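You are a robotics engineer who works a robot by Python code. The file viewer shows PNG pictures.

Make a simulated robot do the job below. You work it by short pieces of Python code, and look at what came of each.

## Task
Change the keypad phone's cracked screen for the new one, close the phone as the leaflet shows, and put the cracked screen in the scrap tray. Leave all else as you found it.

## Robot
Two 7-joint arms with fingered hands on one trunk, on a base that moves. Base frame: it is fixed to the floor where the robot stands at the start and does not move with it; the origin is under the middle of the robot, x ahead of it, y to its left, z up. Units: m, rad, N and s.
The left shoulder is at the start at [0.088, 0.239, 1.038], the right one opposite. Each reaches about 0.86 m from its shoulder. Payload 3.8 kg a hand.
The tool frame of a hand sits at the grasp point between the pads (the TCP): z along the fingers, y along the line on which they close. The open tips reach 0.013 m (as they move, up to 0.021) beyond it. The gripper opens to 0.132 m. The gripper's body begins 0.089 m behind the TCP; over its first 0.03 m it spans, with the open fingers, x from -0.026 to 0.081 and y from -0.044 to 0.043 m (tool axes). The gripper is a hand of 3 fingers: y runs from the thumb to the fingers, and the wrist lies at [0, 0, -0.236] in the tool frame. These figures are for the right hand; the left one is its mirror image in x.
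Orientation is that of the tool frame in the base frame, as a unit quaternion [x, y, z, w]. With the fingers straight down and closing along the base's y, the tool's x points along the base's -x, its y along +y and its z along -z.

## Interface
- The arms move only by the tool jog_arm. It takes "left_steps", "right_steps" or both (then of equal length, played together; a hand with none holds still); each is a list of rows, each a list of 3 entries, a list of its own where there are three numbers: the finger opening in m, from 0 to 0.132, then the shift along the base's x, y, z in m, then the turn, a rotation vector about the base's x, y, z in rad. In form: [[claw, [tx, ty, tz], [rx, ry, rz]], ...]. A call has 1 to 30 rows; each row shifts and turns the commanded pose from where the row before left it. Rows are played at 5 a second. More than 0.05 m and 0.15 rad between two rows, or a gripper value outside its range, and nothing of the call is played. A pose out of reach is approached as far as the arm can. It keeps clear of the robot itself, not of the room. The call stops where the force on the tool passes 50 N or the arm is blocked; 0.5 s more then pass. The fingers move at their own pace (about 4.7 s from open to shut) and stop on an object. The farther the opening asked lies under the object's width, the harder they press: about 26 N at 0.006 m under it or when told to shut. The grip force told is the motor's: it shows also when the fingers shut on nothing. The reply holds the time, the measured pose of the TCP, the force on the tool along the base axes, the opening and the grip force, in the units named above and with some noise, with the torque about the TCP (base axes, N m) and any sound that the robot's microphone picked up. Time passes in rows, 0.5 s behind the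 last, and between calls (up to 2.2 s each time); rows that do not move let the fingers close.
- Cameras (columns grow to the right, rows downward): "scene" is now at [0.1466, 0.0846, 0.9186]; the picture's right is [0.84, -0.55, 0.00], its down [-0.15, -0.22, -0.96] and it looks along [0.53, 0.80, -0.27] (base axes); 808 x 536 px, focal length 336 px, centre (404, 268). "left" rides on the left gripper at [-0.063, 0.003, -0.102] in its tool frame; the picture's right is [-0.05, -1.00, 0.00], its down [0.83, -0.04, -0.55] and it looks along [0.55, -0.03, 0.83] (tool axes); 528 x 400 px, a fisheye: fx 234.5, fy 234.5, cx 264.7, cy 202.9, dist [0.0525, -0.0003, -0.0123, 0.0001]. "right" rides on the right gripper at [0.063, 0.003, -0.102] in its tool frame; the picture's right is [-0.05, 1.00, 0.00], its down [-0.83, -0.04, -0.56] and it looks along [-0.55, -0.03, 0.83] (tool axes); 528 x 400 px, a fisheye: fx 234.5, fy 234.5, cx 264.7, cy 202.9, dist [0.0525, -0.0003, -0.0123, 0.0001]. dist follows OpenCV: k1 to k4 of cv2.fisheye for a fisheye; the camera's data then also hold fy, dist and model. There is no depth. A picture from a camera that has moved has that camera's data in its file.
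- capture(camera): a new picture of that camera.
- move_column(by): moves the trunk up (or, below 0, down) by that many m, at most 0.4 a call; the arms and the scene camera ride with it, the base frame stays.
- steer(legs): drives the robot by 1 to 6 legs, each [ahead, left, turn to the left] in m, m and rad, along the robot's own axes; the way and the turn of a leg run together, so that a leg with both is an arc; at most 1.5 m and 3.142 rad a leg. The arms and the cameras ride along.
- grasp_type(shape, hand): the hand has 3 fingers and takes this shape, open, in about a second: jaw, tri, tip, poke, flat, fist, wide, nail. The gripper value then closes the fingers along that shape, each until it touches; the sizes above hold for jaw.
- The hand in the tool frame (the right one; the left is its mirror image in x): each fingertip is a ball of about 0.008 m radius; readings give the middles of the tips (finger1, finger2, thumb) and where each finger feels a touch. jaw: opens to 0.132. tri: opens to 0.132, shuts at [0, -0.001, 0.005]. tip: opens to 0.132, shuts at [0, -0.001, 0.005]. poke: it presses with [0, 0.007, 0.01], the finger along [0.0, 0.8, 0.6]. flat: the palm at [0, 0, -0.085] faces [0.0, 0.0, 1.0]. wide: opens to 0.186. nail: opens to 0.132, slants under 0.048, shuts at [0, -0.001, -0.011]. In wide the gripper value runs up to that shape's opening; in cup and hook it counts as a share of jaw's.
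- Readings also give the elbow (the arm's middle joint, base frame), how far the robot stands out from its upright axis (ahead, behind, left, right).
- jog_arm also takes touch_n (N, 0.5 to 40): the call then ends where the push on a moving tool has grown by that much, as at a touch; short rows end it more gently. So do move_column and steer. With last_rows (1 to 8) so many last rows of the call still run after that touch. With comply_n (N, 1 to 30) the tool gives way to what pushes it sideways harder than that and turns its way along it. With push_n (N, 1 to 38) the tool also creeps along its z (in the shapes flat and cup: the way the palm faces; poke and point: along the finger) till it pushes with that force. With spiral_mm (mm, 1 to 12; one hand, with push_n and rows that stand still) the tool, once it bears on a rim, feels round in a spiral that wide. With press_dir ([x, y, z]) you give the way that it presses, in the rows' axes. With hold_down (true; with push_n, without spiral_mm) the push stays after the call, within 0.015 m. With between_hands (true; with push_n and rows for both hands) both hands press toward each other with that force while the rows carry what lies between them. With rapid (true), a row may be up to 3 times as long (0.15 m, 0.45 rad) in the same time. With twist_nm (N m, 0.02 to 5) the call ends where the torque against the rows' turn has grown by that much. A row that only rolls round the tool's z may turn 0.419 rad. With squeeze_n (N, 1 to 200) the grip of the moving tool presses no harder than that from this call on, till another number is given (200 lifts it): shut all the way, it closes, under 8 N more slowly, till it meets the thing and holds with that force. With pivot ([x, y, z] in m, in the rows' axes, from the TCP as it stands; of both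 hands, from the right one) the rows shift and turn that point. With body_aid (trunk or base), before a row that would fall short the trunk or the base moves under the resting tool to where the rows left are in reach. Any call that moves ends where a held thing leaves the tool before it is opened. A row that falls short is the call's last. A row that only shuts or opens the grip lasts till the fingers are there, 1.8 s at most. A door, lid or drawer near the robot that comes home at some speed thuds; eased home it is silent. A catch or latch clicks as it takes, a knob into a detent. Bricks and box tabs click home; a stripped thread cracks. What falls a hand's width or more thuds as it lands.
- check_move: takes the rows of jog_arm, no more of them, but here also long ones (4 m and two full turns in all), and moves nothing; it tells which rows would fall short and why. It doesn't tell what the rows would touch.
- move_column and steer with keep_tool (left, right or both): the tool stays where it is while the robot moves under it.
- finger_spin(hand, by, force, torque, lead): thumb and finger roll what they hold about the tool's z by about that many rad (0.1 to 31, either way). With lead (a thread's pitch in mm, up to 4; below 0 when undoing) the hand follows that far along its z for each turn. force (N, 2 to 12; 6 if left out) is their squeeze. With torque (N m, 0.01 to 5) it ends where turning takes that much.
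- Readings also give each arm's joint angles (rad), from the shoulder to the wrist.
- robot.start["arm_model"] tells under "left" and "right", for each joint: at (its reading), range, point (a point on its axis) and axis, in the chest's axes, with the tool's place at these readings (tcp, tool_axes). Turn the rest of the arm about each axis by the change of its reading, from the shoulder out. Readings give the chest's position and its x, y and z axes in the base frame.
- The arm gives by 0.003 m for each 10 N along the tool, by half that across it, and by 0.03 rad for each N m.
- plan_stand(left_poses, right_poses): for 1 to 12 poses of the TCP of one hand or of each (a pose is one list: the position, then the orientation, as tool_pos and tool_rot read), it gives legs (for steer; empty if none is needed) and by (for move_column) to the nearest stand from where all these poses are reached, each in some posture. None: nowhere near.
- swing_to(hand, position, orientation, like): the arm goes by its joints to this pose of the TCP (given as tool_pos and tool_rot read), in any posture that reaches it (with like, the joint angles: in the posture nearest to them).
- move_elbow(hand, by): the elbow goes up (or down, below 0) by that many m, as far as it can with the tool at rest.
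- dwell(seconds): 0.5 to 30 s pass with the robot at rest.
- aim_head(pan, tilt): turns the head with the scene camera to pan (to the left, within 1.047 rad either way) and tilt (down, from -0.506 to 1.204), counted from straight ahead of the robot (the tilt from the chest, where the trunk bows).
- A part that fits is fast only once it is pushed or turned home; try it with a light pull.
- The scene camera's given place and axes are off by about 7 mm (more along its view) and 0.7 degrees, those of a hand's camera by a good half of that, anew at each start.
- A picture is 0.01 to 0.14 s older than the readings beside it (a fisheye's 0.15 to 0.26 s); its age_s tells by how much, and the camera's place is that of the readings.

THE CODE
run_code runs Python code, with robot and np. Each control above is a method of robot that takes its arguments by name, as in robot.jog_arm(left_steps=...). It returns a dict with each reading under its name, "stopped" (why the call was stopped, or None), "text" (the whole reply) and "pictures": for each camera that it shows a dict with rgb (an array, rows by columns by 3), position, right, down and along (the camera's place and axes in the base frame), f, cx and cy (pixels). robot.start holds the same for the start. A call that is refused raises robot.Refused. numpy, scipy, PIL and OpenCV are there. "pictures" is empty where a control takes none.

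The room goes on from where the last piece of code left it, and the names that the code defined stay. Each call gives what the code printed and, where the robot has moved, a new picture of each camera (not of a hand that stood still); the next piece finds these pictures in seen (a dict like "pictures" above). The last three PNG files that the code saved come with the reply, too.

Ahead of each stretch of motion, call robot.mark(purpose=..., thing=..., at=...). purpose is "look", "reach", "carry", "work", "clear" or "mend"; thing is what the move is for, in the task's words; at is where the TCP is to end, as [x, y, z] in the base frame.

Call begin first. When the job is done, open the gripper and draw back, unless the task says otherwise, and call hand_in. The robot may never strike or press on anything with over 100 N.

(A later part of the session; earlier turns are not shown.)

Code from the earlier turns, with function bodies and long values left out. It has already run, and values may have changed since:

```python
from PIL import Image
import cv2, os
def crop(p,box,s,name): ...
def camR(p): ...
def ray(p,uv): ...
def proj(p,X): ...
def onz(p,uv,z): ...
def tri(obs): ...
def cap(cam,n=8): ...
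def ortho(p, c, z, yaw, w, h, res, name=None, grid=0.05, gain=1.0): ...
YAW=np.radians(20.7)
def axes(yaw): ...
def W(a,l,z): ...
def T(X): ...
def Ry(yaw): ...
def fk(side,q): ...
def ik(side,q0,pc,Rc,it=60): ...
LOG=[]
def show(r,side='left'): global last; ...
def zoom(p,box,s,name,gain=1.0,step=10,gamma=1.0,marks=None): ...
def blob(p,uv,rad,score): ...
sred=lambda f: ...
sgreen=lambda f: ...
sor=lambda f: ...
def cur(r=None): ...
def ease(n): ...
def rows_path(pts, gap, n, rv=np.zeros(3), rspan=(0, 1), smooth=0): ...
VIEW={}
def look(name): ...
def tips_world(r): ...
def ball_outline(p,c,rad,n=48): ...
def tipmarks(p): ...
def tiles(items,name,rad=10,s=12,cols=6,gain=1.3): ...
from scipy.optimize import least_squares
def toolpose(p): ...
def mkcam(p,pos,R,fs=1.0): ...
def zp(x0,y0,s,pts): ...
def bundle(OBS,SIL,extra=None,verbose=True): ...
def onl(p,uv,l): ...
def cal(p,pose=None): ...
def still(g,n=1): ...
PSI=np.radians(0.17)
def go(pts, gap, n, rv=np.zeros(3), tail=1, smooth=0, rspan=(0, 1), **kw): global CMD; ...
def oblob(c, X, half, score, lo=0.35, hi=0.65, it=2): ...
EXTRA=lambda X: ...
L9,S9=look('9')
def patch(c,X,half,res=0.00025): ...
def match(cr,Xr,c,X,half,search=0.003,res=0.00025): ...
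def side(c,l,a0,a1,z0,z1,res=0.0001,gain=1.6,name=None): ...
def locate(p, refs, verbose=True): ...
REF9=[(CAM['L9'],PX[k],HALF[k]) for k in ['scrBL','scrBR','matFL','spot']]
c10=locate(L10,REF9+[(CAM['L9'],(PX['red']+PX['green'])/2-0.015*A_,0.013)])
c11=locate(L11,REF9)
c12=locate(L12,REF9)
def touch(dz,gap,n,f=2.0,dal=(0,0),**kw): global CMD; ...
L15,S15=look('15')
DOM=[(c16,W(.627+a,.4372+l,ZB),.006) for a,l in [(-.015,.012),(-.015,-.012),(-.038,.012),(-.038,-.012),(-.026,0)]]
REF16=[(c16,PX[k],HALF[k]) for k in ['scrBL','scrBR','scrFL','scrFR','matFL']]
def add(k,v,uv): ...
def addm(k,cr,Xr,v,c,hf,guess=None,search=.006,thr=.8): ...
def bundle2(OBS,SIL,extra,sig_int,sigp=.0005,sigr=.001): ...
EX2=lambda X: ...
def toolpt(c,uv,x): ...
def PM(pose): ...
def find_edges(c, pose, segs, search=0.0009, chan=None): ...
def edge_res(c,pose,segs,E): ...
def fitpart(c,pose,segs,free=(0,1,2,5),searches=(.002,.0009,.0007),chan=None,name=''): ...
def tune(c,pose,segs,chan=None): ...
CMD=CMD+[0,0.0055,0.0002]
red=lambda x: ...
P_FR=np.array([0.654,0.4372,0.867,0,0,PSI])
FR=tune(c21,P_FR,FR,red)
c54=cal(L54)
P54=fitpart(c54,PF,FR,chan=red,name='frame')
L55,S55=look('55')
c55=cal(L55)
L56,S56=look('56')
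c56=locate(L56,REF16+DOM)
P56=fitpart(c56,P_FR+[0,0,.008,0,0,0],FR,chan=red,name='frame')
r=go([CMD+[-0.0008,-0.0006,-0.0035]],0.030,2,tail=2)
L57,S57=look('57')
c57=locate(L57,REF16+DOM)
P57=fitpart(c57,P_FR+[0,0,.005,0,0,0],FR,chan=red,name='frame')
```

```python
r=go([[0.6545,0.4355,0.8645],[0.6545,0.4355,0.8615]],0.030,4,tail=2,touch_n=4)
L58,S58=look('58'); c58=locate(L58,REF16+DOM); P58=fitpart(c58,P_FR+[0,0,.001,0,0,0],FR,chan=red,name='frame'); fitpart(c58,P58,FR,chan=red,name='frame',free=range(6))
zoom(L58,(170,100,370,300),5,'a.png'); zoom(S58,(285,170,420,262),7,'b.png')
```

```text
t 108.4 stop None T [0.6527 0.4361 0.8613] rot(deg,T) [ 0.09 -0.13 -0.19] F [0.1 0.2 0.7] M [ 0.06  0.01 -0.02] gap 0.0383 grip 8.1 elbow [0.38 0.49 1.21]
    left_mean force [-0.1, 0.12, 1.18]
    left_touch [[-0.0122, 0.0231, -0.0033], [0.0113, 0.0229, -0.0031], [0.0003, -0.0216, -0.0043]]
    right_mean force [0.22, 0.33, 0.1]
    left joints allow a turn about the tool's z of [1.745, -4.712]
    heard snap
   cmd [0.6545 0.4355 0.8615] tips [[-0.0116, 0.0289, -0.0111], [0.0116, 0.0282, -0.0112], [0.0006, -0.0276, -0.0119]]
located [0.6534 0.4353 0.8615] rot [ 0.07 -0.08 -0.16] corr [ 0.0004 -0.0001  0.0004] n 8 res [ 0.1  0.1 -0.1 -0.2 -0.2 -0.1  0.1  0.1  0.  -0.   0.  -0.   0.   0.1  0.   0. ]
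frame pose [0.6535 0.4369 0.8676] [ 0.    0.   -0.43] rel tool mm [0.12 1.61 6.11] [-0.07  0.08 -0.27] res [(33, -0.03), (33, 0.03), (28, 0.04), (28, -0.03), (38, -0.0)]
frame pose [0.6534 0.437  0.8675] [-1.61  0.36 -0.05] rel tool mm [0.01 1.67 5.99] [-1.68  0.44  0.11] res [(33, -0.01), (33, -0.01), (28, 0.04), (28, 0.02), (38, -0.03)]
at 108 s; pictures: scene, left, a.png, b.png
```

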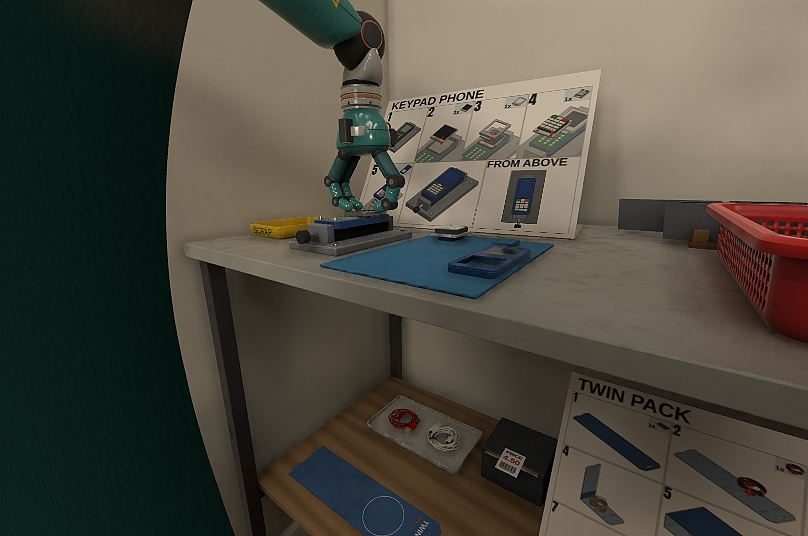

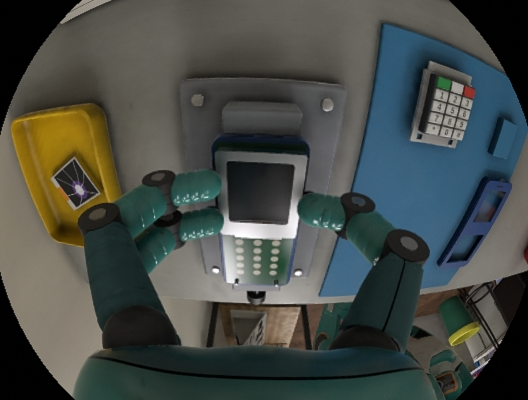

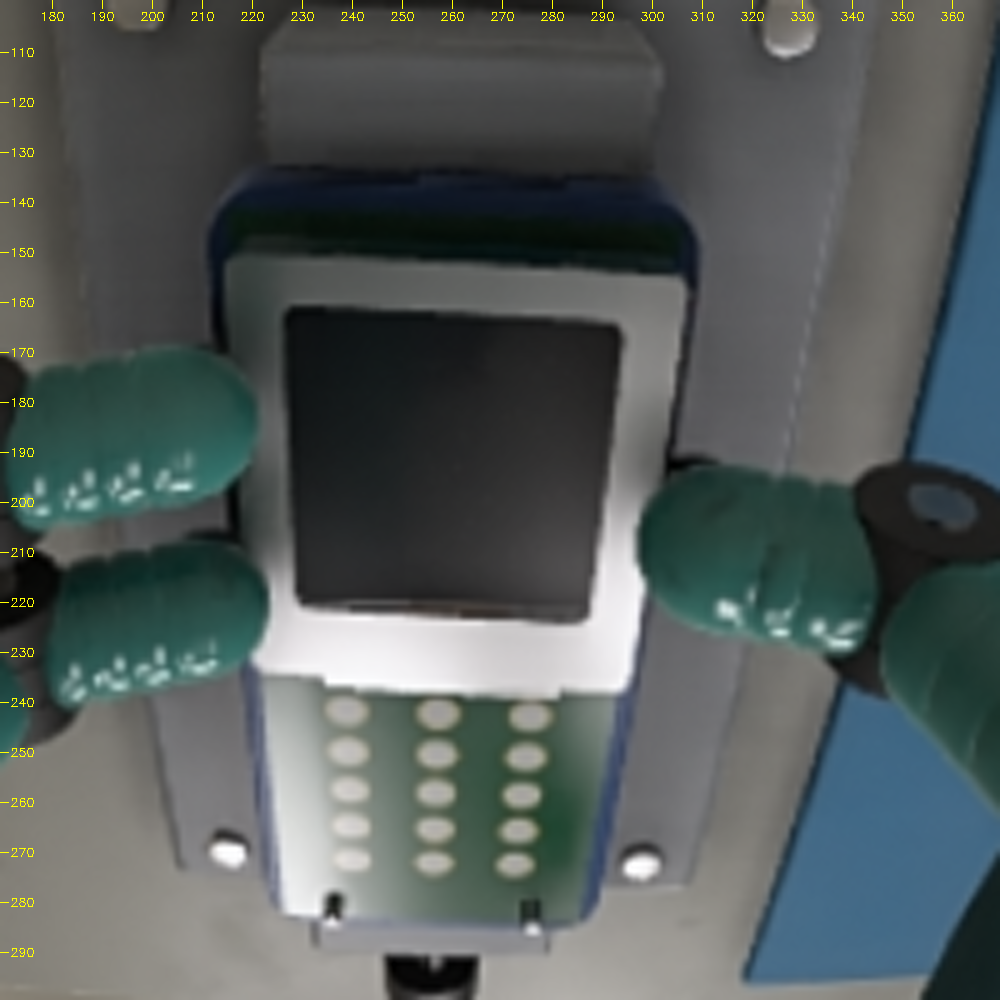

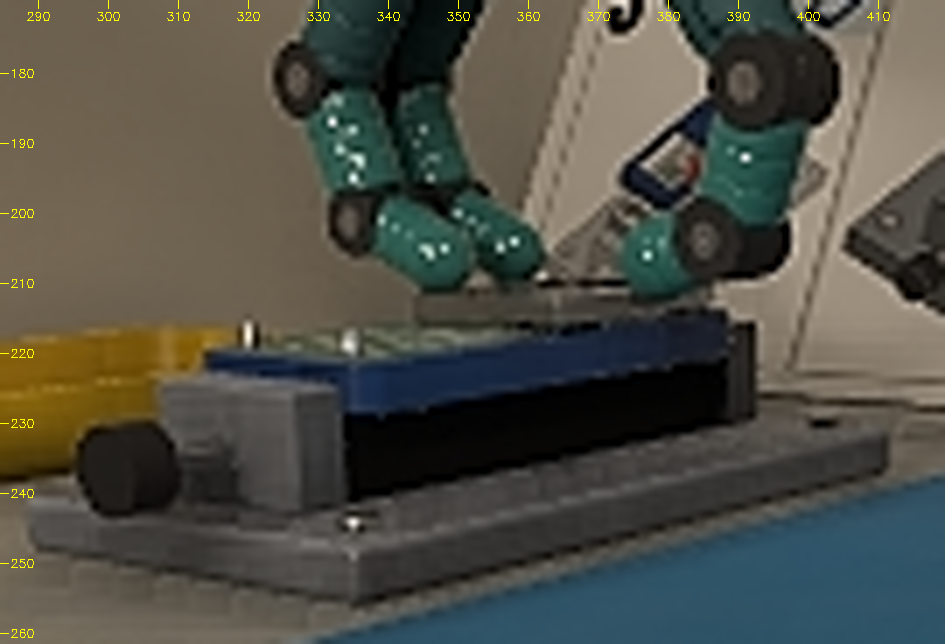

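```python
print(r['text'])
robot.mark(purpose='work',thing='screen frame',at=[float(x) for x in W(0.6547,0.4356,0.8595)])
r=go([[0.6547,0.4356,0.8570]],0.030,4,tail=2,touch_n=10)
L59,S59=look('59'); c59=locate(L59,REF16+DOM); P59=fitpart(c59,P_FR,FR,chan=red,name='frame'); fitpart(c59,P59,FR,chan=red,name='frame',free=range(6))
zoom(L59,(170,100,370,300),5,'a.png'); zoom(S59,(285,170,420,262),7,'b.png')
```

```text
time_s: 108.4
left_tool_pos: [0.4564, 0.6387, 0.8613]
left_tool_rot: [-0.178, 0.984, 0.001, 0.001]
left_wrist_force: [0.0, 0.2, 0.7]
left_mean force: [-0.1, 0.12, 1.18]
left_torque: [0.05, 0.03, -0.02]
left_finger_gap: 0.0383
left_gripper_force: 8.1
left_shape: nail
left_fingertips: [[-0.0116, 0.0289, -0.0111], [0.0116, 0.0282, -0.0112], [0.0006, -0.0276, -0.0119]]
left_touch: [[-0.0122, 0.0231, -0.0033], [0.0113, 0.0229, -0.0031], [0.0003, -0.0216, -0.0043]]
left_joint angles: [0.892, 2.234, -0.831, 1.74, -0.991, 1.141, -1.3]
left_elbow: [0.1825, 0.5898, 1.2054]
right_tool_pos: [0.4441, 0.1184, 1.0437]
right_tool_rot: [0.002, 1.0, 0.001, 0.0]
right_wrist_force: [0.1, -0.6, 0.5]
right_mean force: [0.22, 0.33, 0.1]
right_torque: [-0.02, -0.01, 0.01]
right_finger_gap: 0.1317
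right_gripper_force: 0.2
right_shape: jaw
right_fingertips: [[0.0126, 0.0738, 0.0048], [-0.0122, 0.0739, 0.0049], [-0.0001, -0.0746, 0.0037]]
right_joint angles: [2.351, 0.602, -0.965, 1.728, 1.965, -1.915, 0.206]
right_elbow: [0.4697, -0.1578, 1.167]
left joints allow a turn about the tool's z of: [1.745, -4.712]
trunk travel left (down, up): [-0.347, 0.134]
robot x, y, heading: [0.0741, 0.0768, -0.001]
stands out: [0.467, 0.28, 0.641, 0.308]
chest position: [0.1228, 0.0754, 1.0465]
chest axes: [[0.8721, 0.0, -0.4893], [0.0, 1.0, 0.0], [0.4893, 0.0, 0.8721]]
head pan, tilt: [0.988, 0.269]
heard: snap
t 109.8 stop None T [0.6546 0.4351 0.8608] rot(deg,T) [ 0.18 -0.27 -0.19] F [-0.4  0.9  7.7] M [0.09 0.05 0.  ] gap 0.0389 grip 8.5 elbow [0.38 0.48 1.21]
    left_mean force [-1.29, 0.24, 8.17]
    left_touch [[-0.0116, 0.0234, -0.0045], [0.0119, 0.0228, -0.0034], [0.001, -0.0216, -0.0042]]
    right_mean force [0.26, -0.03, -0.21]
    left joints allow a turn about the tool's z of [1.745, -4.712]
   cmd [0.6547 0.4356 0.857 ] tips [[-0.0119, 0.0271, -0.0106], [0.0116, 0.0271, -0.0106], [0.0006, -0.0276, -0.0119]]
located [0.6539 0.4359 0.8606] rot [ 0.27 -0.2  -0.19] corr [0.0001 0.0003 0.0003] n 7 res [-0.1 -0.1 -0.2 -0.1  0.1  0.  -0.1 -0.2  0.   0.1  0.1  0.   0.1  0.1]
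frame pose [0.6541 0.4371 0.8668] [ 0.    0.   -0.06] rel tool mm [0.13 1.2  6.26] [-0.27  0.2   0.14] res [(33, -0.02), (33, 0.03), (28, 0.04), (28, -0.14), (38, 0.0)]
frame pose [0.6539 0.4372 0.8668] [-0.48  0.58 -0.  ] rel tool mm [0.01 1.22 6.18] [-0.75  0.78  0.19] res [(33, -0.0), (33, -0.01), (28, 0.03), (28, 0.05), (38, -0.02)]
at 110 s; pictures: scene, a.png, b.png
```

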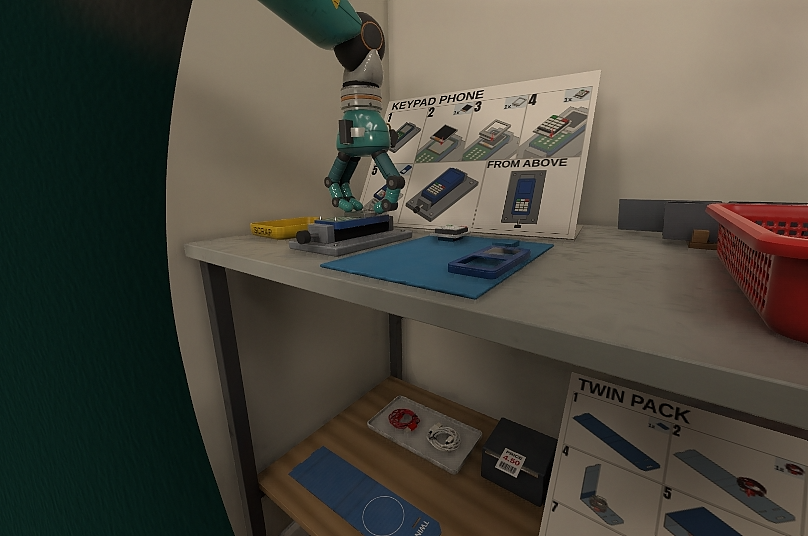

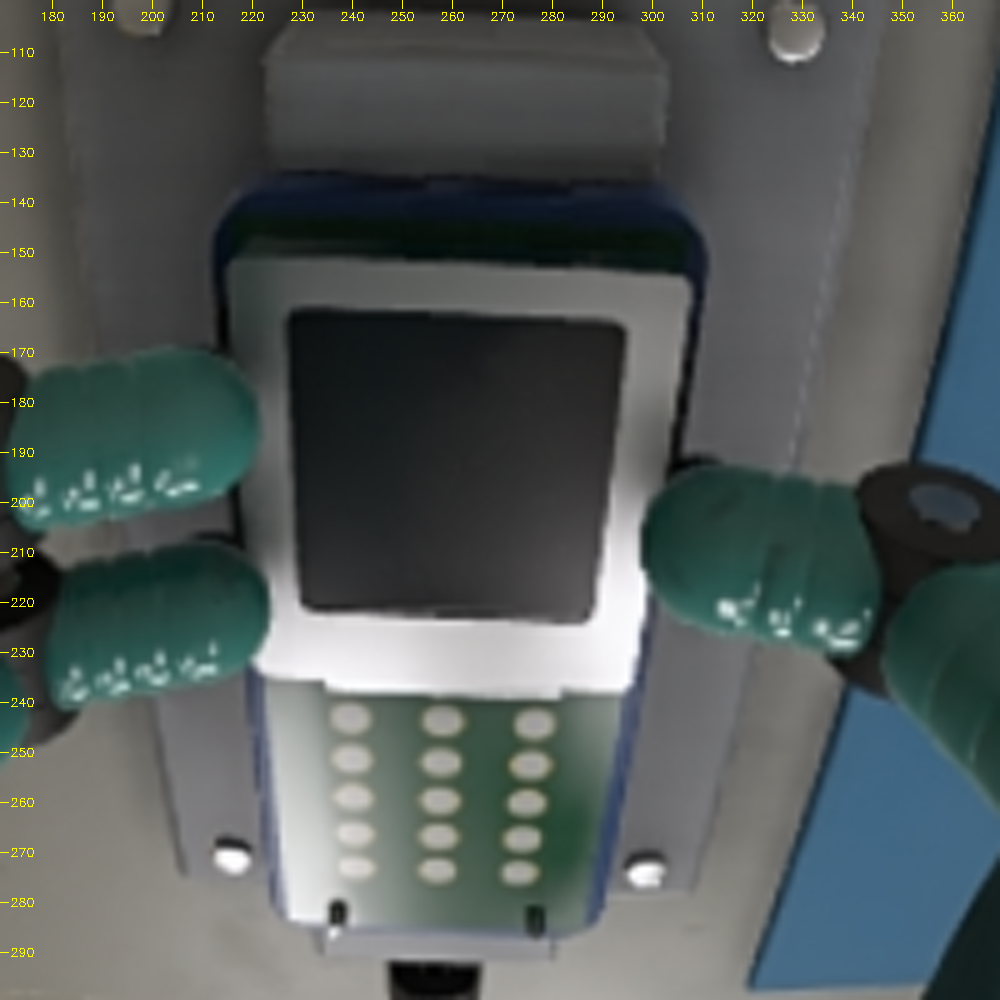

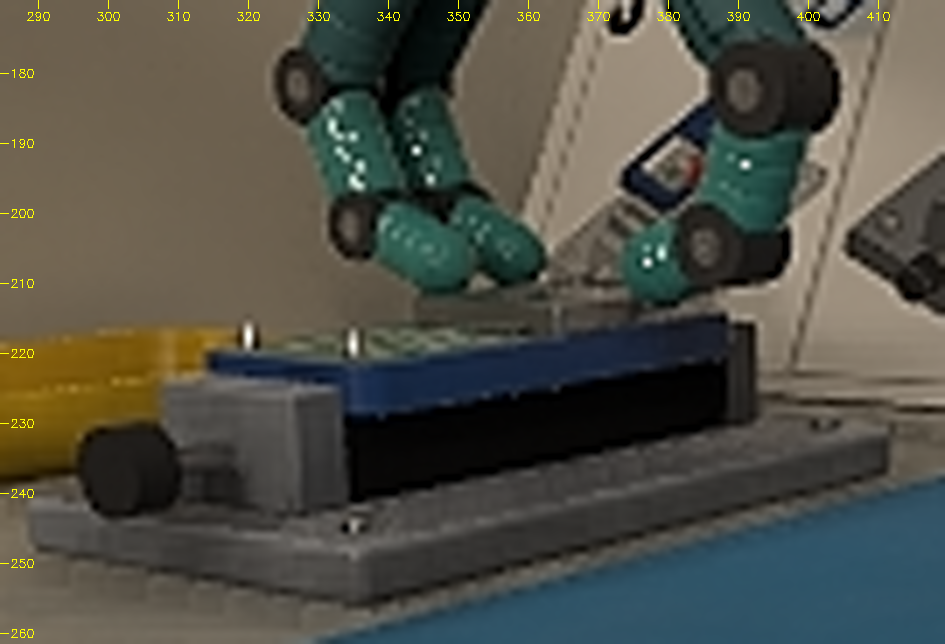

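```python
for i,r_ in enumerate(LOG):
    if 'left_tool_pos' not in r_: continue
    print(i,r_['time_s'],T(np.array(r_['left_tool_pos'])),r_.get('cmd'),'F',r_['left_wrist_force'][2],r_.get('left_mean force',[0,0,None])[2],r_['left_finger_gap'],r_['left_gripper_force'],r_.get('heard'),r_['stopped'])
```

```text
0 1.8 [0.5527 0.3671 0.9899] None F 0.0 None 0.1317 0.1 None None
1 4.4 [0.6224 0.4418 0.9051] None F 0.1 None 0.0682 0.0 None None
2 5.9 [0.6276 0.4381 0.8695] [0.6285 0.438  0.869 ] F -0.6 None 0.0593 0.0 None None
3 7.3 [0.6276 0.4374 0.8703] [0.6275 0.4375 0.871 ] F 0.2 0.21 0.0459 22.3 None None
4 9.1 [0.6274 0.4391 0.878 ] [0.6275 0.4375 0.879 ] F -0.2 None 0.046 21.8 pop None
5 12.6 [0.6032 0.2064 0.8417] [0.605 0.206 0.842] F 0.6 None 0.046 21.5 None None
6 14.1 [0.6036 0.2069 0.8373] [0.605 0.206 0.834] F 0.3 None 0.046 22.8 None stopped in row 5 (left hand): the force on the tool changed by as much as was asked; the commanded pose now lies on the row's line, as far along as the tool got
7 15.3 [0.6036 0.2068 0.8374] None F -0.3 0.45 0.0567 0.1 None None
8 18.5 [0.5984 0.4383 0.8973] [0.6    0.4368 0.897 ] F 0.0 -0.33 0.0499 0.0 None None
9 19.8 [0.5998 0.4368 0.8762] [0.6    0.4365 0.8752] F -0.6 0.23 0.0466 0.0 None None
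10 21.2 [0.5999 0.4366 0.8765] None F 0.2 -0.01 0.0325 11.8 None None
11 22.5 [0.5993 0.4352 0.8838] [0.6    0.4365 0.8842] F -0.3 None 0.0325 12.4 None None
12 25.3 [0.7116 0.3149 0.8497] [0.713  0.3148 0.85  ] F -0.2 None 0.0325 12.3 None None
13 26.8 [0.713  0.315  0.8475] [0.713  0.3148 0.842 ] F 0.9 None 0.0325 11.8 None stopped in row 5 (left hand): the force on the tool changed by as much as was asked; the commanded pose now lies on the row's line, as far along as the tool got
14 28.0 [0.713  0.315  0.8471] None F 0.1 0.41 0.0466 0.0 None None
15 30.7 [0.6522 0.4358 0.8842] [0.654  0.4372 0.884 ] F 0.0 -0.28 0.0534 0.0 None None
16 31.8 [0.6545 0.4384 0.8728] [0.6545 0.4372 0.8722] F -0.8 -0.14 0.0534 0.0 None None
17 33.7 [0.6546 0.4378 0.8772] [0.6545 0.4369 0.8714] F 10.2 8.65 0.0331 2.5 None None
18 34.8 [0.653  0.4369 0.8857] [0.6545 0.4369 0.886 ] F 0.4 None 0.0494 0.1 None None
19 35.7 [0.653  0.4369 0.8856] None F -0.4 None 0.1313 0.0 None None
20 38.9 [0.6529 0.4369 0.8856] None F 0.8 -0.1 0.0522 0.1 None None
21 40.8 [0.6532 0.437  0.8596] [0.6548 0.4368 0.8585] F -0.2 -0.21 0.0488 0.1 None None
22 42.7 [0.6537 0.4379 0.8559] None F 1.5 0.71 0.0418 4.9 None None
23 44.0 [0.6536 0.4379 0.856 ] [0.6548 0.4368 0.8577] F -2.2 -1.8 0.0415 5.2 None None
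24 45.7 [0.6534 0.4364 0.8601] [0.6548 0.4368 0.8602] F 0.5 0.61 0.0407 1.6 None None
25 46.7 [0.6547 0.4363 0.861 ] None F 3.4 1.86 0.0406 1.4 None None
26 47.5 [0.6547 0.4361 0.8613] None F 4.3 4.13 0.0404 5.3 None None
27 49.2 [0.6531 0.4364 0.8645] [0.6548 0.4368 0.8638] F 0.0 None 0.0381 7.9 pop None
28 50.1 [0.6538 0.4369 0.8726] [0.6548 0.4368 0.8718] F -1.1 None 0.0385 8.0 None None
29 52.9 [0.6405 0.3045 0.8302] [0.641 0.305 0.83 ] F 0.2 None 0.0385 8.0 None None
30 54.5 [0.6405 0.3057 0.8252] [0.641 0.305 0.821] F 0.8 None 0.0385 7.9 None stopped in row 5 (left hand): the force on the tool changed by as much as was asked; the commanded pose now lies on the row's line, as far along as the tool got
31 55.5 [0.6407 0.3059 0.8251] None F 1.1 0.18 0.0495 0.0 None None
32 58.4 [0.6547 0.4366 0.8783] [0.6548 0.4372 0.878 ] F -0.4 -0.08 0.0429 0.1 None None
33 60.0 [0.6548 0.4357 0.8643] [0.6548 0.4364 0.8648] F 0.0 -0.06 0.0342 0.0 None None
34 61.8 [0.6538 0.437  0.8604] [0.6548 0.4367 0.859 ] F 1.4 None 0.0338 0.0 None None
35 63.2 [0.6537 0.4369 0.8601] None F 1.1 1.29 0.0316 6.8 None None
36 64.9 [0.6535 0.4374 0.8684] [0.6548 0.4367 0.867 ] F -0.5 None 0.0315 6.7 None None
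37 68.3 [0.6387 0.5976 0.8429] [0.639 0.598 0.842] F -1.0 None 0.0309 6.9 None None
38 70.5 [0.6378 0.5978 0.8245] [0.639 0.598 0.82 ] F 0.7 None 0.0313 6.7 None stopped in row 8 (left hand): the force on the tool changed by as much as was asked; the commanded pose now lies on the row's line, as far along as the tool got
39 71.6 [0.6378 0.5978 0.8245] None F -0.2 -0.05 0.0372 0.0 None None
40 76.5 [0.5657 0.281  0.8424] [0.5668 0.2815 0.842 ] F -0.2 -0.47 0.0407 0.1 None None
41 77.8 [0.5659 0.2822 0.824 ] [0.5668 0.2815 0.8246] F -0.2 0.09 0.0362 0.0 None None
42 79.3 [0.566  0.2822 0.8243] None F 1.6 0.29 0.0208 0.0 None stopped in row 3 (left hand): the held thing left the tool; the commanded pose is now the measured one
43 81.1 [0.5664 0.2758 0.8254] None F 2.7 2.46 0.0376 0.1 None None
44 82.8 [0.5667 0.2809 0.825 ] None F 3.6 3.09 0.039 0.0 None None
45 84.9 [0.566  0.287  0.8235] None F -0.1 0.21 0.0389 0.2 None None
46 86.0 [0.566  0.2875 0.8228] [0.5669 0.2862 0.8225] F -0.6 0.31 0.0389 0.1 None None
47 87.4 [0.5661 0.2876 0.8233] None F 1.3 0.44 0.0313 4.8 None None
48 88.5 [0.566  0.2863 0.8314] [0.5669 0.2862 0.8305] F -0.4 None 0.0309 5.2 None None
49 92.0 [0.6535 0.4382 0.866 ] [0.6548 0.4369 0.8655] F -0.6 -0.34 0.0306 4.7 None None
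50 92.9 [0.6537 0.4368 0.8625] [0.6546 0.4364 0.862 ] F 0.0 0.76 0.0307 5.0 None None
51 93.6 [0.655  0.4373 0.862 ] [0.6548 0.4368 0.862 ] F -1.4 -0.25 0.0307 4.6 None None
52 95.4 [0.6545 0.437  0.861 ] [0.6547 0.4368 0.8575] F 0.1 None 0.0309 5.2 None stopped in row 6 (left hand): the force on the tool changed by as much as was asked; the commanded pose now lies on the row's line, as far along as the tool got
53 96.8 [0.6546 0.437  0.8607] None F -0.1 0.12 0.0396 0.1 None None
54 98.1 [0.6551 0.4367 0.8724] [0.6547 0.4368 0.872 ] F -0.4 -0.07 0.0434 0.1 None None
55 101.2 [0.6401 0.308  0.8231] [0.641  0.3068 0.8237] F -0.7 -0.04 0.0434 0.1 None None
56 102.6 [0.6389 0.3074 0.8242] None F 2.0 1.33 0.0395 5.4 None None
57 106.1 [0.6547 0.436  0.8698] [0.6547 0.4358 0.8695] F 0.1 -0.18 0.0383 8.1 None None
58 107.0 [0.6538 0.435  0.8658] [0.6539 0.4352 0.866 ] F 0.3 0.17 0.0383 7.9 None None
59 108.4 [0.6527 0.4361 0.8613] [0.6545 0.4355 0.8615] F 0.7 1.18 0.0383 8.1 snap None
60 109.8 [0.6546 0.4351 0.8608] [0.6547 0.4356 0.857 ] F 7.7 8.17 0.0389 8.5 None None
at 110 s; pictures: none, as the robot has not moved
```

```python
robot.mark(purpose='work',thing='screen frame',at=[float(x) for x in W(0.6547,0.4356,0.8615)])
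r=go([[0.6547,0.4356,0.8619]],0.030,3,tail=4)
L60,S60=look('60'); c60=locate(L60,REF16+DOM); P60=fitpart(c60,P_FR,FR,chan=red,name='frame'); fitpart(c60,P60,FR,chan=red,name='frame',free=range(6))
ims=[zoom(VIEW[k][1],(335,200,395,222),16,None,gain=1.5,gamma=.8) for k in ('26','59','60')]
Image.fromarray(np.vstack(ims)).save('a.png')
```

```text
t 111.3 stop None T [0.6546 0.4351 0.8613] rot(deg,T) [ 0.09 -0.13 -0.19] F [-0.2 -0.7 -0.7] M [ 0.09 -0.    0.  ] gap 0.0383 grip 7.9 elbow [0.38 0.49 1.2 ]
    left_mean force [0.64, -0.07, -1.68]
    left_touch [[-0.012, 0.0229, -0.0032], [0.0126, 0.0233, -0.0035], [0.0005, -0.0218, -0.0034]]
    right_mean force [-0.03, 0.36, 0.22]
    left joints allow a turn about the tool's z of [1.745, -4.712]
   cmd [0.6547 0.4356 0.8619] tips [[-0.0119, 0.0271, -0.0106], [0.0116, 0.0271, -0.0106], [0.0006, -0.0276, -0.0119]]
located [0.6538 0.4359 0.861 ] rot [ 0.12 -0.03 -0.19] corr [-0.0006  0.001   0.0009] n 8 res [ 0.1  0.  -0.2 -0.1 -0.1  0.1  0.   0.1 -0.1 -0.1  0.   0.1  0.  -0.   0.   0.1]
frame pose [0.654  0.4371 0.8669] [ 0.    0.   -0.07] rel tool mm [0.2  1.22 5.94] [-0.12  0.03  0.12] res [(33, -0.04), (33, 0.06), (28, 0.03), (28, -0.09), (38, 0.04)]
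frame pose [0.6538 0.4371 0.8667] [-0.12  0.55 -0.05] rel tool mm [0.03 1.23 5.69] [-0.24  0.58  0.14] res [(33, 0.0), (33, 0.0), (28, -0.0), (28, 0.0), (38, 0.01)]
at 111 s; pictures: scene, a.png
```

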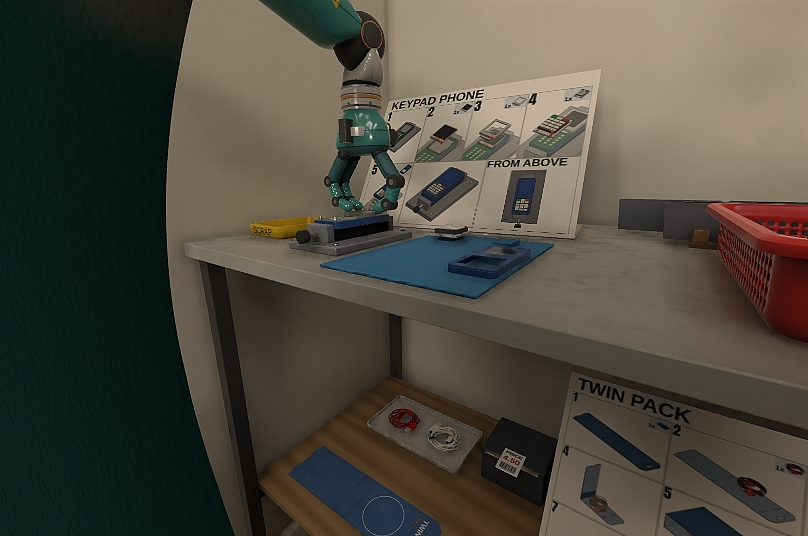

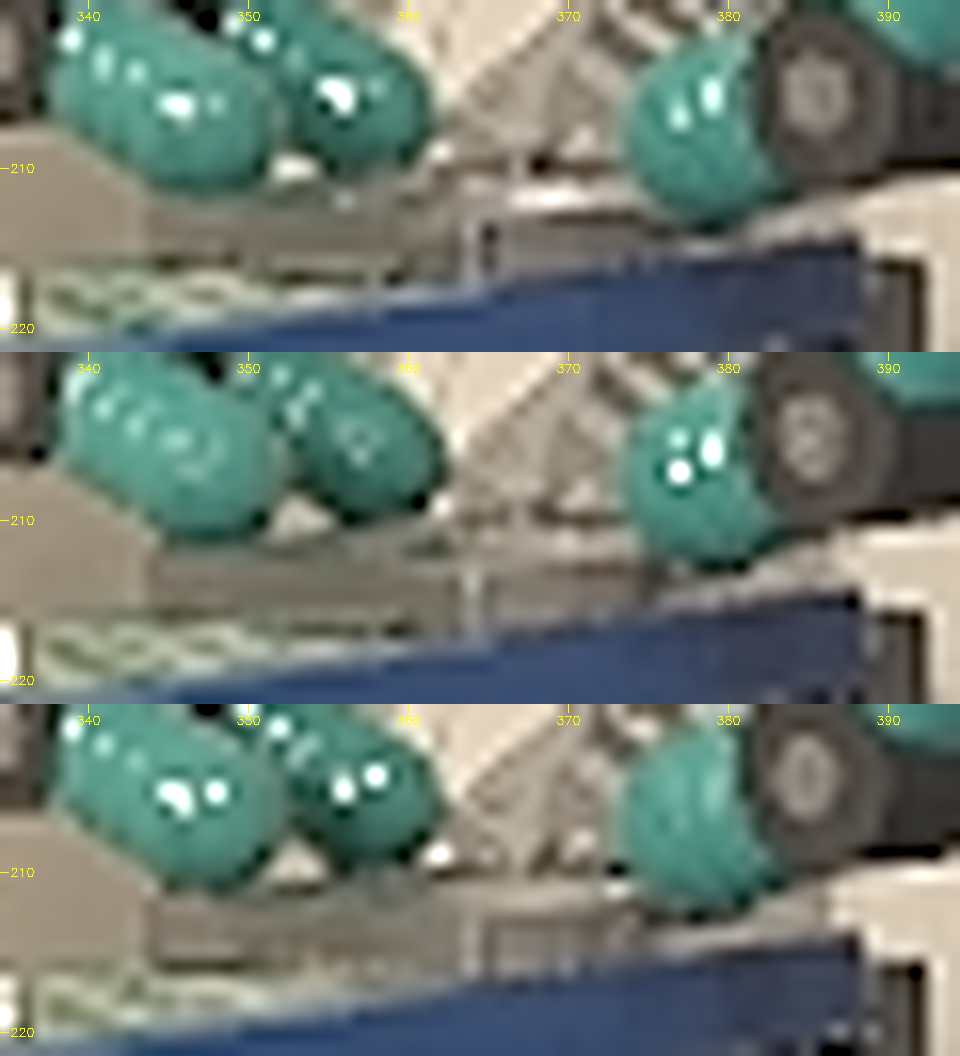

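```python
def ppatch(c,pose,f,half,res):
    o,M=PM(pose); n=int(round(half/res)); g=np.arange(-n,n+1)*res
    P=np.zeros((2*n+1,2*n+1,3)); P[...,0]=g[:,None]; P[...,1]=g[None,:]; P+=np.array(f)
    q=proj(c,(P@M.T+o).reshape(-1,3)).reshape(2*n+1,2*n+1,2).astype(np.float32)
    return cv2.remap(c['f32'].astype(np.float32),q[...,0],q[...,1],cv2.INTER_CUBIC)
def pfit(cr,pr,c,pose,feats,half=.004,free=(0,1,2,5),searches=(.003,.0012,.001),name='',thr=.8):
    pose=np.array(pose,float); free=list(free); res=.0002
    F=lambda z:cv2.GaussianBlur(np.sqrt(np.clip(z,0,None)),(0,0),1.5)
    for s_ in searches:
        ob=[]; o,M=PM(pose)
        for f in feats:
            m=cv2.matchTemplate(F(ppatch(c,pose,f,half+s_,res)),F(ppatch(cr,pr,f,half,res)),cv2.TM_CCOEFF_NORMED); n=m.shape[0]//2
            y,x=np.unravel_index(m.argmax(),m.shape)
            if min(x,y)==0 or max(x,y)==2*n or m[y,x]<thr: continue
            dx=.5*(m[y,x-1]-m[y,x+1])/(m[y,x-1]-2*m[y,x]+m[y,x+1]); dy=.5*(m[y-1,x]-m[y+1,x])/(m[y-1,x]-2*m[y,x]+m[y+1,x])
            ob.append((np.array(f),proj(c,o+M@(np.array(f)+[(y+dy-n)*res,(x+dx-n)*res,0]))[0]))
        def fn(x):
            q=pose.copy(); q[free]+=x; o,M=PM(q); return np.concatenate([proj(c,o+M@f)[0]-uv for f,uv in ob])/.15
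        so=least_squares(fn,np.zeros(len(free)),x_scale=1e-3,loss='cauchy'); pose[free]+=so.x
    tp=T(c['tp'][0]); tr=T((c['tp'][1]*Ry(YAW).inv()).as_rotvec())
    print(name,'pose',pose[:3].round(5),np.degrees(pose[3:]).round(2),'rel tool mm',((pose[:3]-tp)*1000).round(2),np.degrees(pose[3:]-tr).round(2),'n',len(ob),'rms',round(float(np.sqrt((so.fun**2).mean())*.15),2))
    return pose
P_KEY=np.array([0.5992,0.4372,0.872,0,0,PSI])
KF=[(a_,l_,0) for a_ in (-.0117,-.0039,.0039,.0117) for l_ in (-.0105,-.006,0,.006,.0105)]
print([k for k in VIEW])
c9=locate(L9,REF9)
pfit(c10,P_KEY,c9,P_KEY,KF,name='9'); pfit(c10,P_KEY,c11,P_KEY,KF,name='11'); pfit(c10,P_KEY,c12,P_KEY+[0,0,.008,0,0,0],KF,name='12',free=range(6))
PK=np.array([0.7125,0.316,0.8427,0,0,0])
PK15=pfit(c10,P_KEY,cal(L15),PK,KF,name='15'); pfit(c10,P_KEY,cal(L15),PK,KF,name='15',free=range(6))
pfit(c10,P_KEY,c54,PK,KF,name='54');pfit(c10,P_KEY,c60,PK,KF,name='60')
ims=[ortho(c10,W(0.5992,0.4372,0),0.872,YAW,0.06,0.08,0.00015,None,0.01,1.0),ortho(cal(L15),W(0.7125,0.316,0),0.8427,YAW,0.06,0.08,0.00015,None,0.01,1.0),ortho(c54,W(0.7125,0.316,0),0.8427,YAW,0.06,0.08,0.00015,None,0.01,1.5)]
Image.fromarray(np.hstack(ims)).save('a.png')
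zoom(S60,(420,215,540,285),10,'b.png',gain=1.6,gamma=.8)
zoom(L60,(390,45,528,275),5,'c.png',gain=1.6,gamma=.8)
for i in (20,21,22,31,32,54): print(LOG[i]['left_finger_gap'],LOG[i]['left_fingertips'])
```

```text
['0', '1', '2', '3', '4', '5', '6', '7', '8', '9', '10', '11', '12', '13', '14', '15', '16', '17', '18', '19', '20', '21', '22', '23', '24', '25', '26', '27', '28', '29', '30', '31', '32', '33', '34', '35', '36', '37', '38', '39', '40', '41', '42', '43', '44', '45', '46', '47', '48', '49', '50', '51', '52', '53', '54', '55', '56', '57', '58', '59', '60']
located [0.5988 0.438  0.8976] rot [ 0.06 -0.22  0.33] corr [ 0.0003 -0.0003 -0.    ] n 4 res [-0.  0.  0. -0.  0. -0.  0.  0.]
9 pose [0.5995 0.4373 0.8726] [0.   0.   0.13] rel tool mm [  0.74  -0.73 -25.05] [-0.06  0.22 -0.2 ] n 20 rms 0.08
11 pose [0.5996 0.438  0.873 ] [0.   0.   0.51] rel tool mm [ 0.17  1.   -2.12] [-0.09  0.23  0.14] n 20 rms 0.11
12 pose [0.6001 0.437  0.8814] [-1.09  0.35  0.74] rel tool mm [ 0.17  1.   -2.13] [-1.2   0.58  0.45] n 20 rms 0.09
15 pose [0.7131 0.3161 0.844 ] [0.   0.   0.61] rel tool mm [-0.04  1.03 -2.36] [-0.08  0.22  0.33] n 20 rms 0.12
15 pose [0.7135 0.3161 0.8448] [-0.29 -0.83  0.72] rel tool mm [ 0.38  1.06 -1.65] [-0.37 -0.62  0.44] n 20 rms 0.1
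54 pose [0.712  0.3165 0.8433] [0.   0.   0.68] rel tool mm [71.53  9.08 20.77] [-0.    0.1   0.28] n 20 rms 0.18
60 pose [0.712  0.3166 0.8445] [0.   0.   0.55] rel tool mm [  58.26 -119.29  -16.56] [-0.12  0.03  0.74] n 20 rms 0.15
0.0522 [[-0.0117, 0.0334, -0.0085], [0.0121, 0.0331, -0.0081], [0.0001, -0.0354, -0.0083]]
0.0488 [[-0.0125, 0.0331, -0.0107], [0.0119, 0.0317, -0.0102], [-0.0002, -0.0338, -0.0111]]
0.0418 [[-0.0119, 0.0292, -0.0111], [0.0125, 0.0306, -0.0098], [0.0001, -0.0314, -0.0105]]
0.0495 [[-0.0122, 0.0327, -0.0098], [0.0123, 0.0324, -0.0098], [0.0003, -0.0331, -0.011]]
0.0429 [[-0.0122, 0.0301, -0.01], [0.0125, 0.0294, -0.0109], [-0.0005, -0.0309, -0.0113]]
0.0434 [[-0.0119, 0.0313, -0.0104], [0.011, 0.0307, -0.0111], [-0.0002, -0.0322, -0.0125]]
at 111 s; pictures: a.png, b.png, c.png
```

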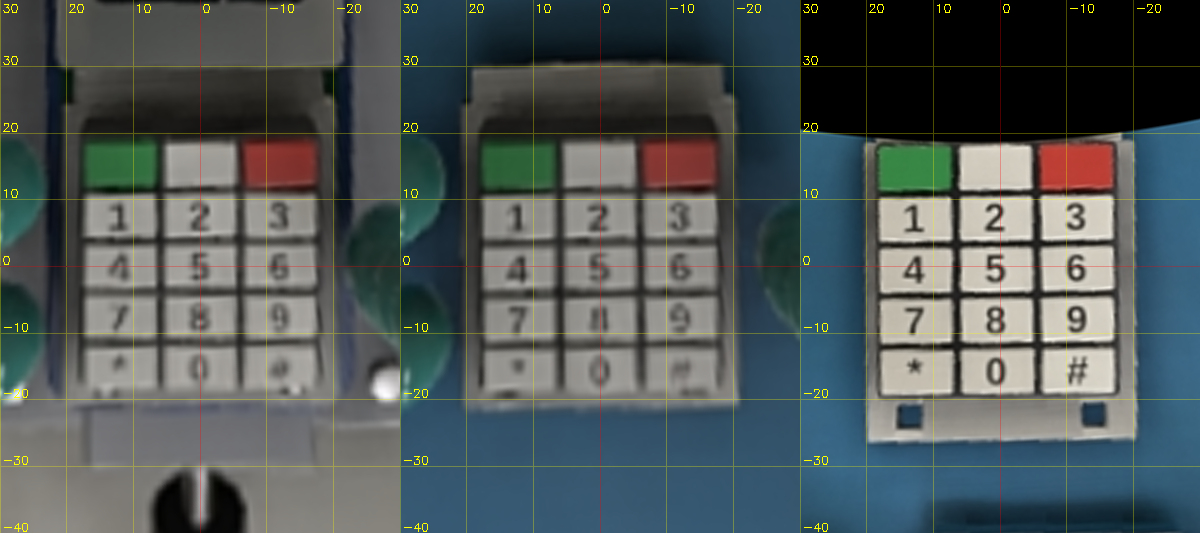

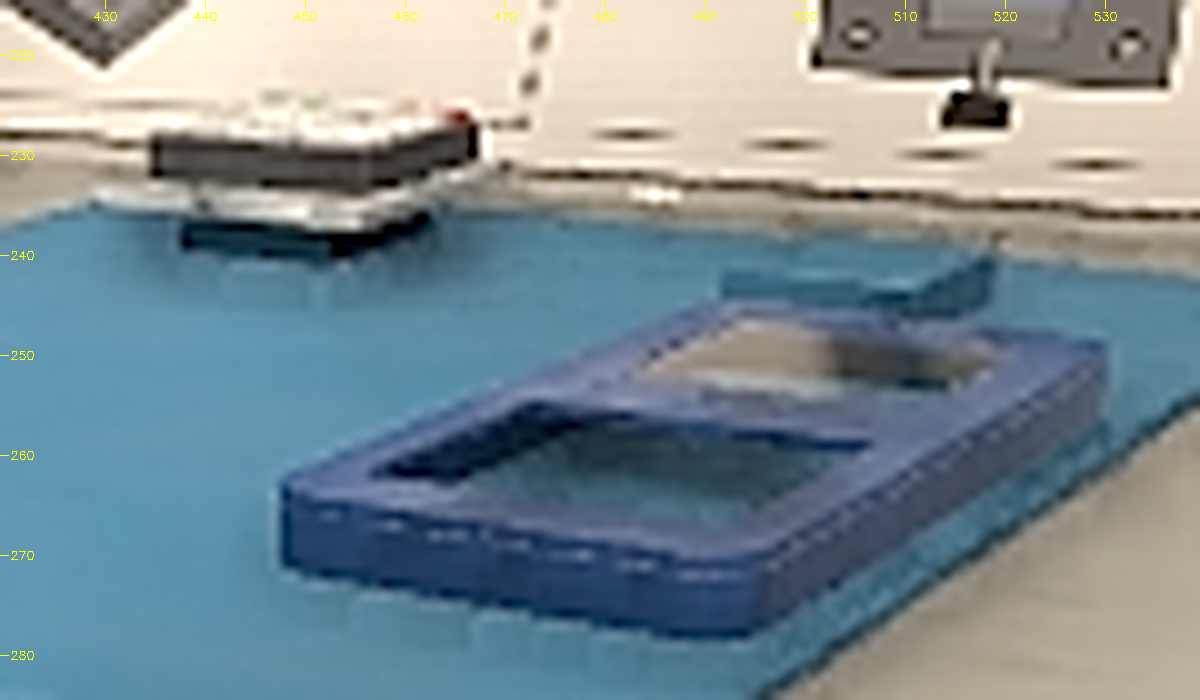

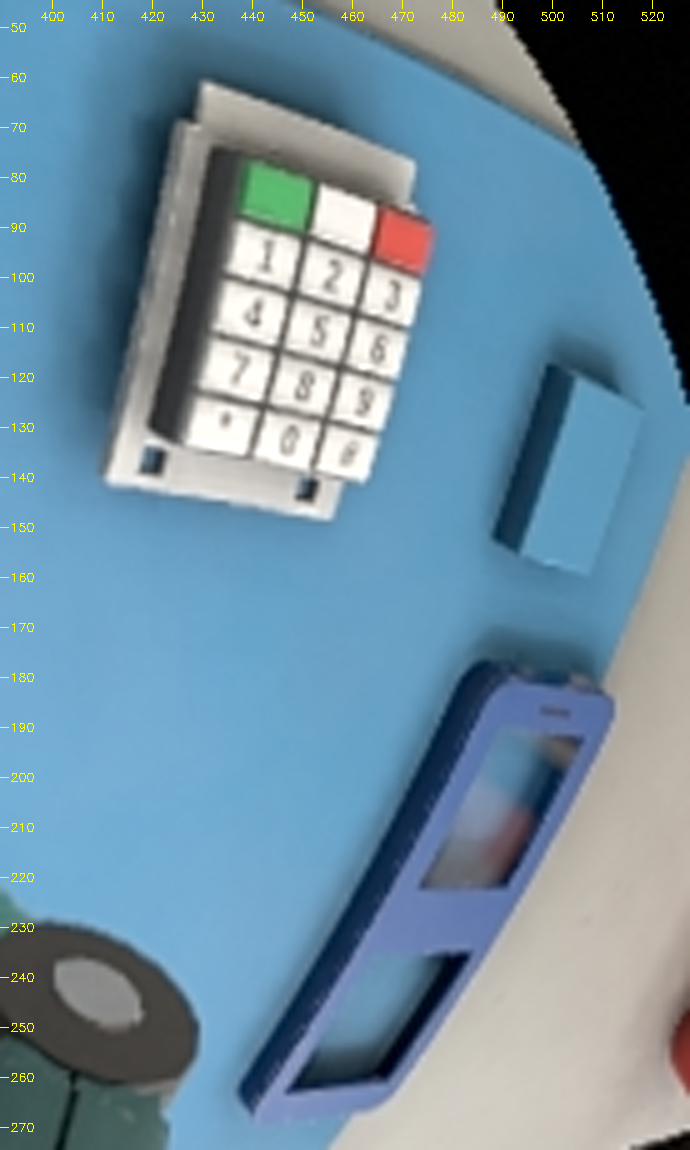

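```python
robot.mark(purpose='clear',thing='screen frame',at=[float(x) for x in W(0.6547,0.4356,0.8619)])
r=robot.jog_arm(left_steps=still(0.046,2)); show(r)
robot.mark(purpose='reach',thing='keypad',at=[float(x) for x in W(0.7133,0.3155,0.8378)])
g=[0.046]*5+[0.041]*9
r=go([[0.6547,0.4356,0.886],[0.706,0.330,0.886],[0.7133,0.3155,0.862],[0.7133,0.3155,0.8380]],g,14,tail=2,smooth=2)
L61,S61=look('61'); c61=cal(L61); P61=pfit(c10,P_KEY,c61,PK15,KF,name='key'); pfit(c10,P_KEY,c61,P61,KF,name='key',free=range(6))
zoom(L61,(170,100,370,300),5,'a.png'); zoom(S61,(400,190,520,260),9,'b.png',gain=1.3)
Image.fromarray(np.vstack([zoom(VIEW[k][1],(335,200,395,222),16,None,gain=1.5,gamma=.8) for k in ('15','61')])).save('c.png')
```

```text
t 112.5 stop None T [0.6545 0.4356 0.8621] rot(deg,T) [-0.02 -0.11 -0.08] F [-0.6  0.2  0.1] M [ 0.   -0.02 -0.02] gap 0.0471 grip 0.0 elbow [0.38 0.49 1.2 ]
    left_mean force [0.43, 0.0, -0.56]
    right_mean force [0.23, 0.07, 0.1]
    left joints allow a turn about the tool's z of [1.745, -4.712]
t 115.8 stop None T [0.7133 0.3154 0.8385] rot(deg,T) [ 0.09 -0.13 -0.08] F [-0.4 -0.6  0.8] M [-0.01  0.03  0.  ] gap 0.0413 grip 0.0 elbow [0.47 0.49 1.06]
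    left_mean force [0.12, -0.04, -0.07]
    right_mean force [-0.16, -0.47, -0.15]
    left joints allow a turn about the tool's z of [2.094, -3.84]
   cmd [0.7133 0.3155 0.838 ] tips [[-0.0126, 0.0287, -0.0109], [0.0126, 0.0291, -0.0105], [-0.0001, -0.0306, -0.0125]]
key pose [0.7123 0.3161 0.8436] [0.   0.   0.67] rel tool mm [-0.4   0.42  5.78] [-0.01  0.07  0.78] n 20 rms 0.11
key pose [0.7125 0.3161 0.8439] [-0.41 -0.54  0.78] rel tool mm [-0.23  0.43  6.08] [-0.42 -0.47  0.89] n 20 rms 0.1
at 116 s; pictures: scene, left, a.png, b.png, c.png
```

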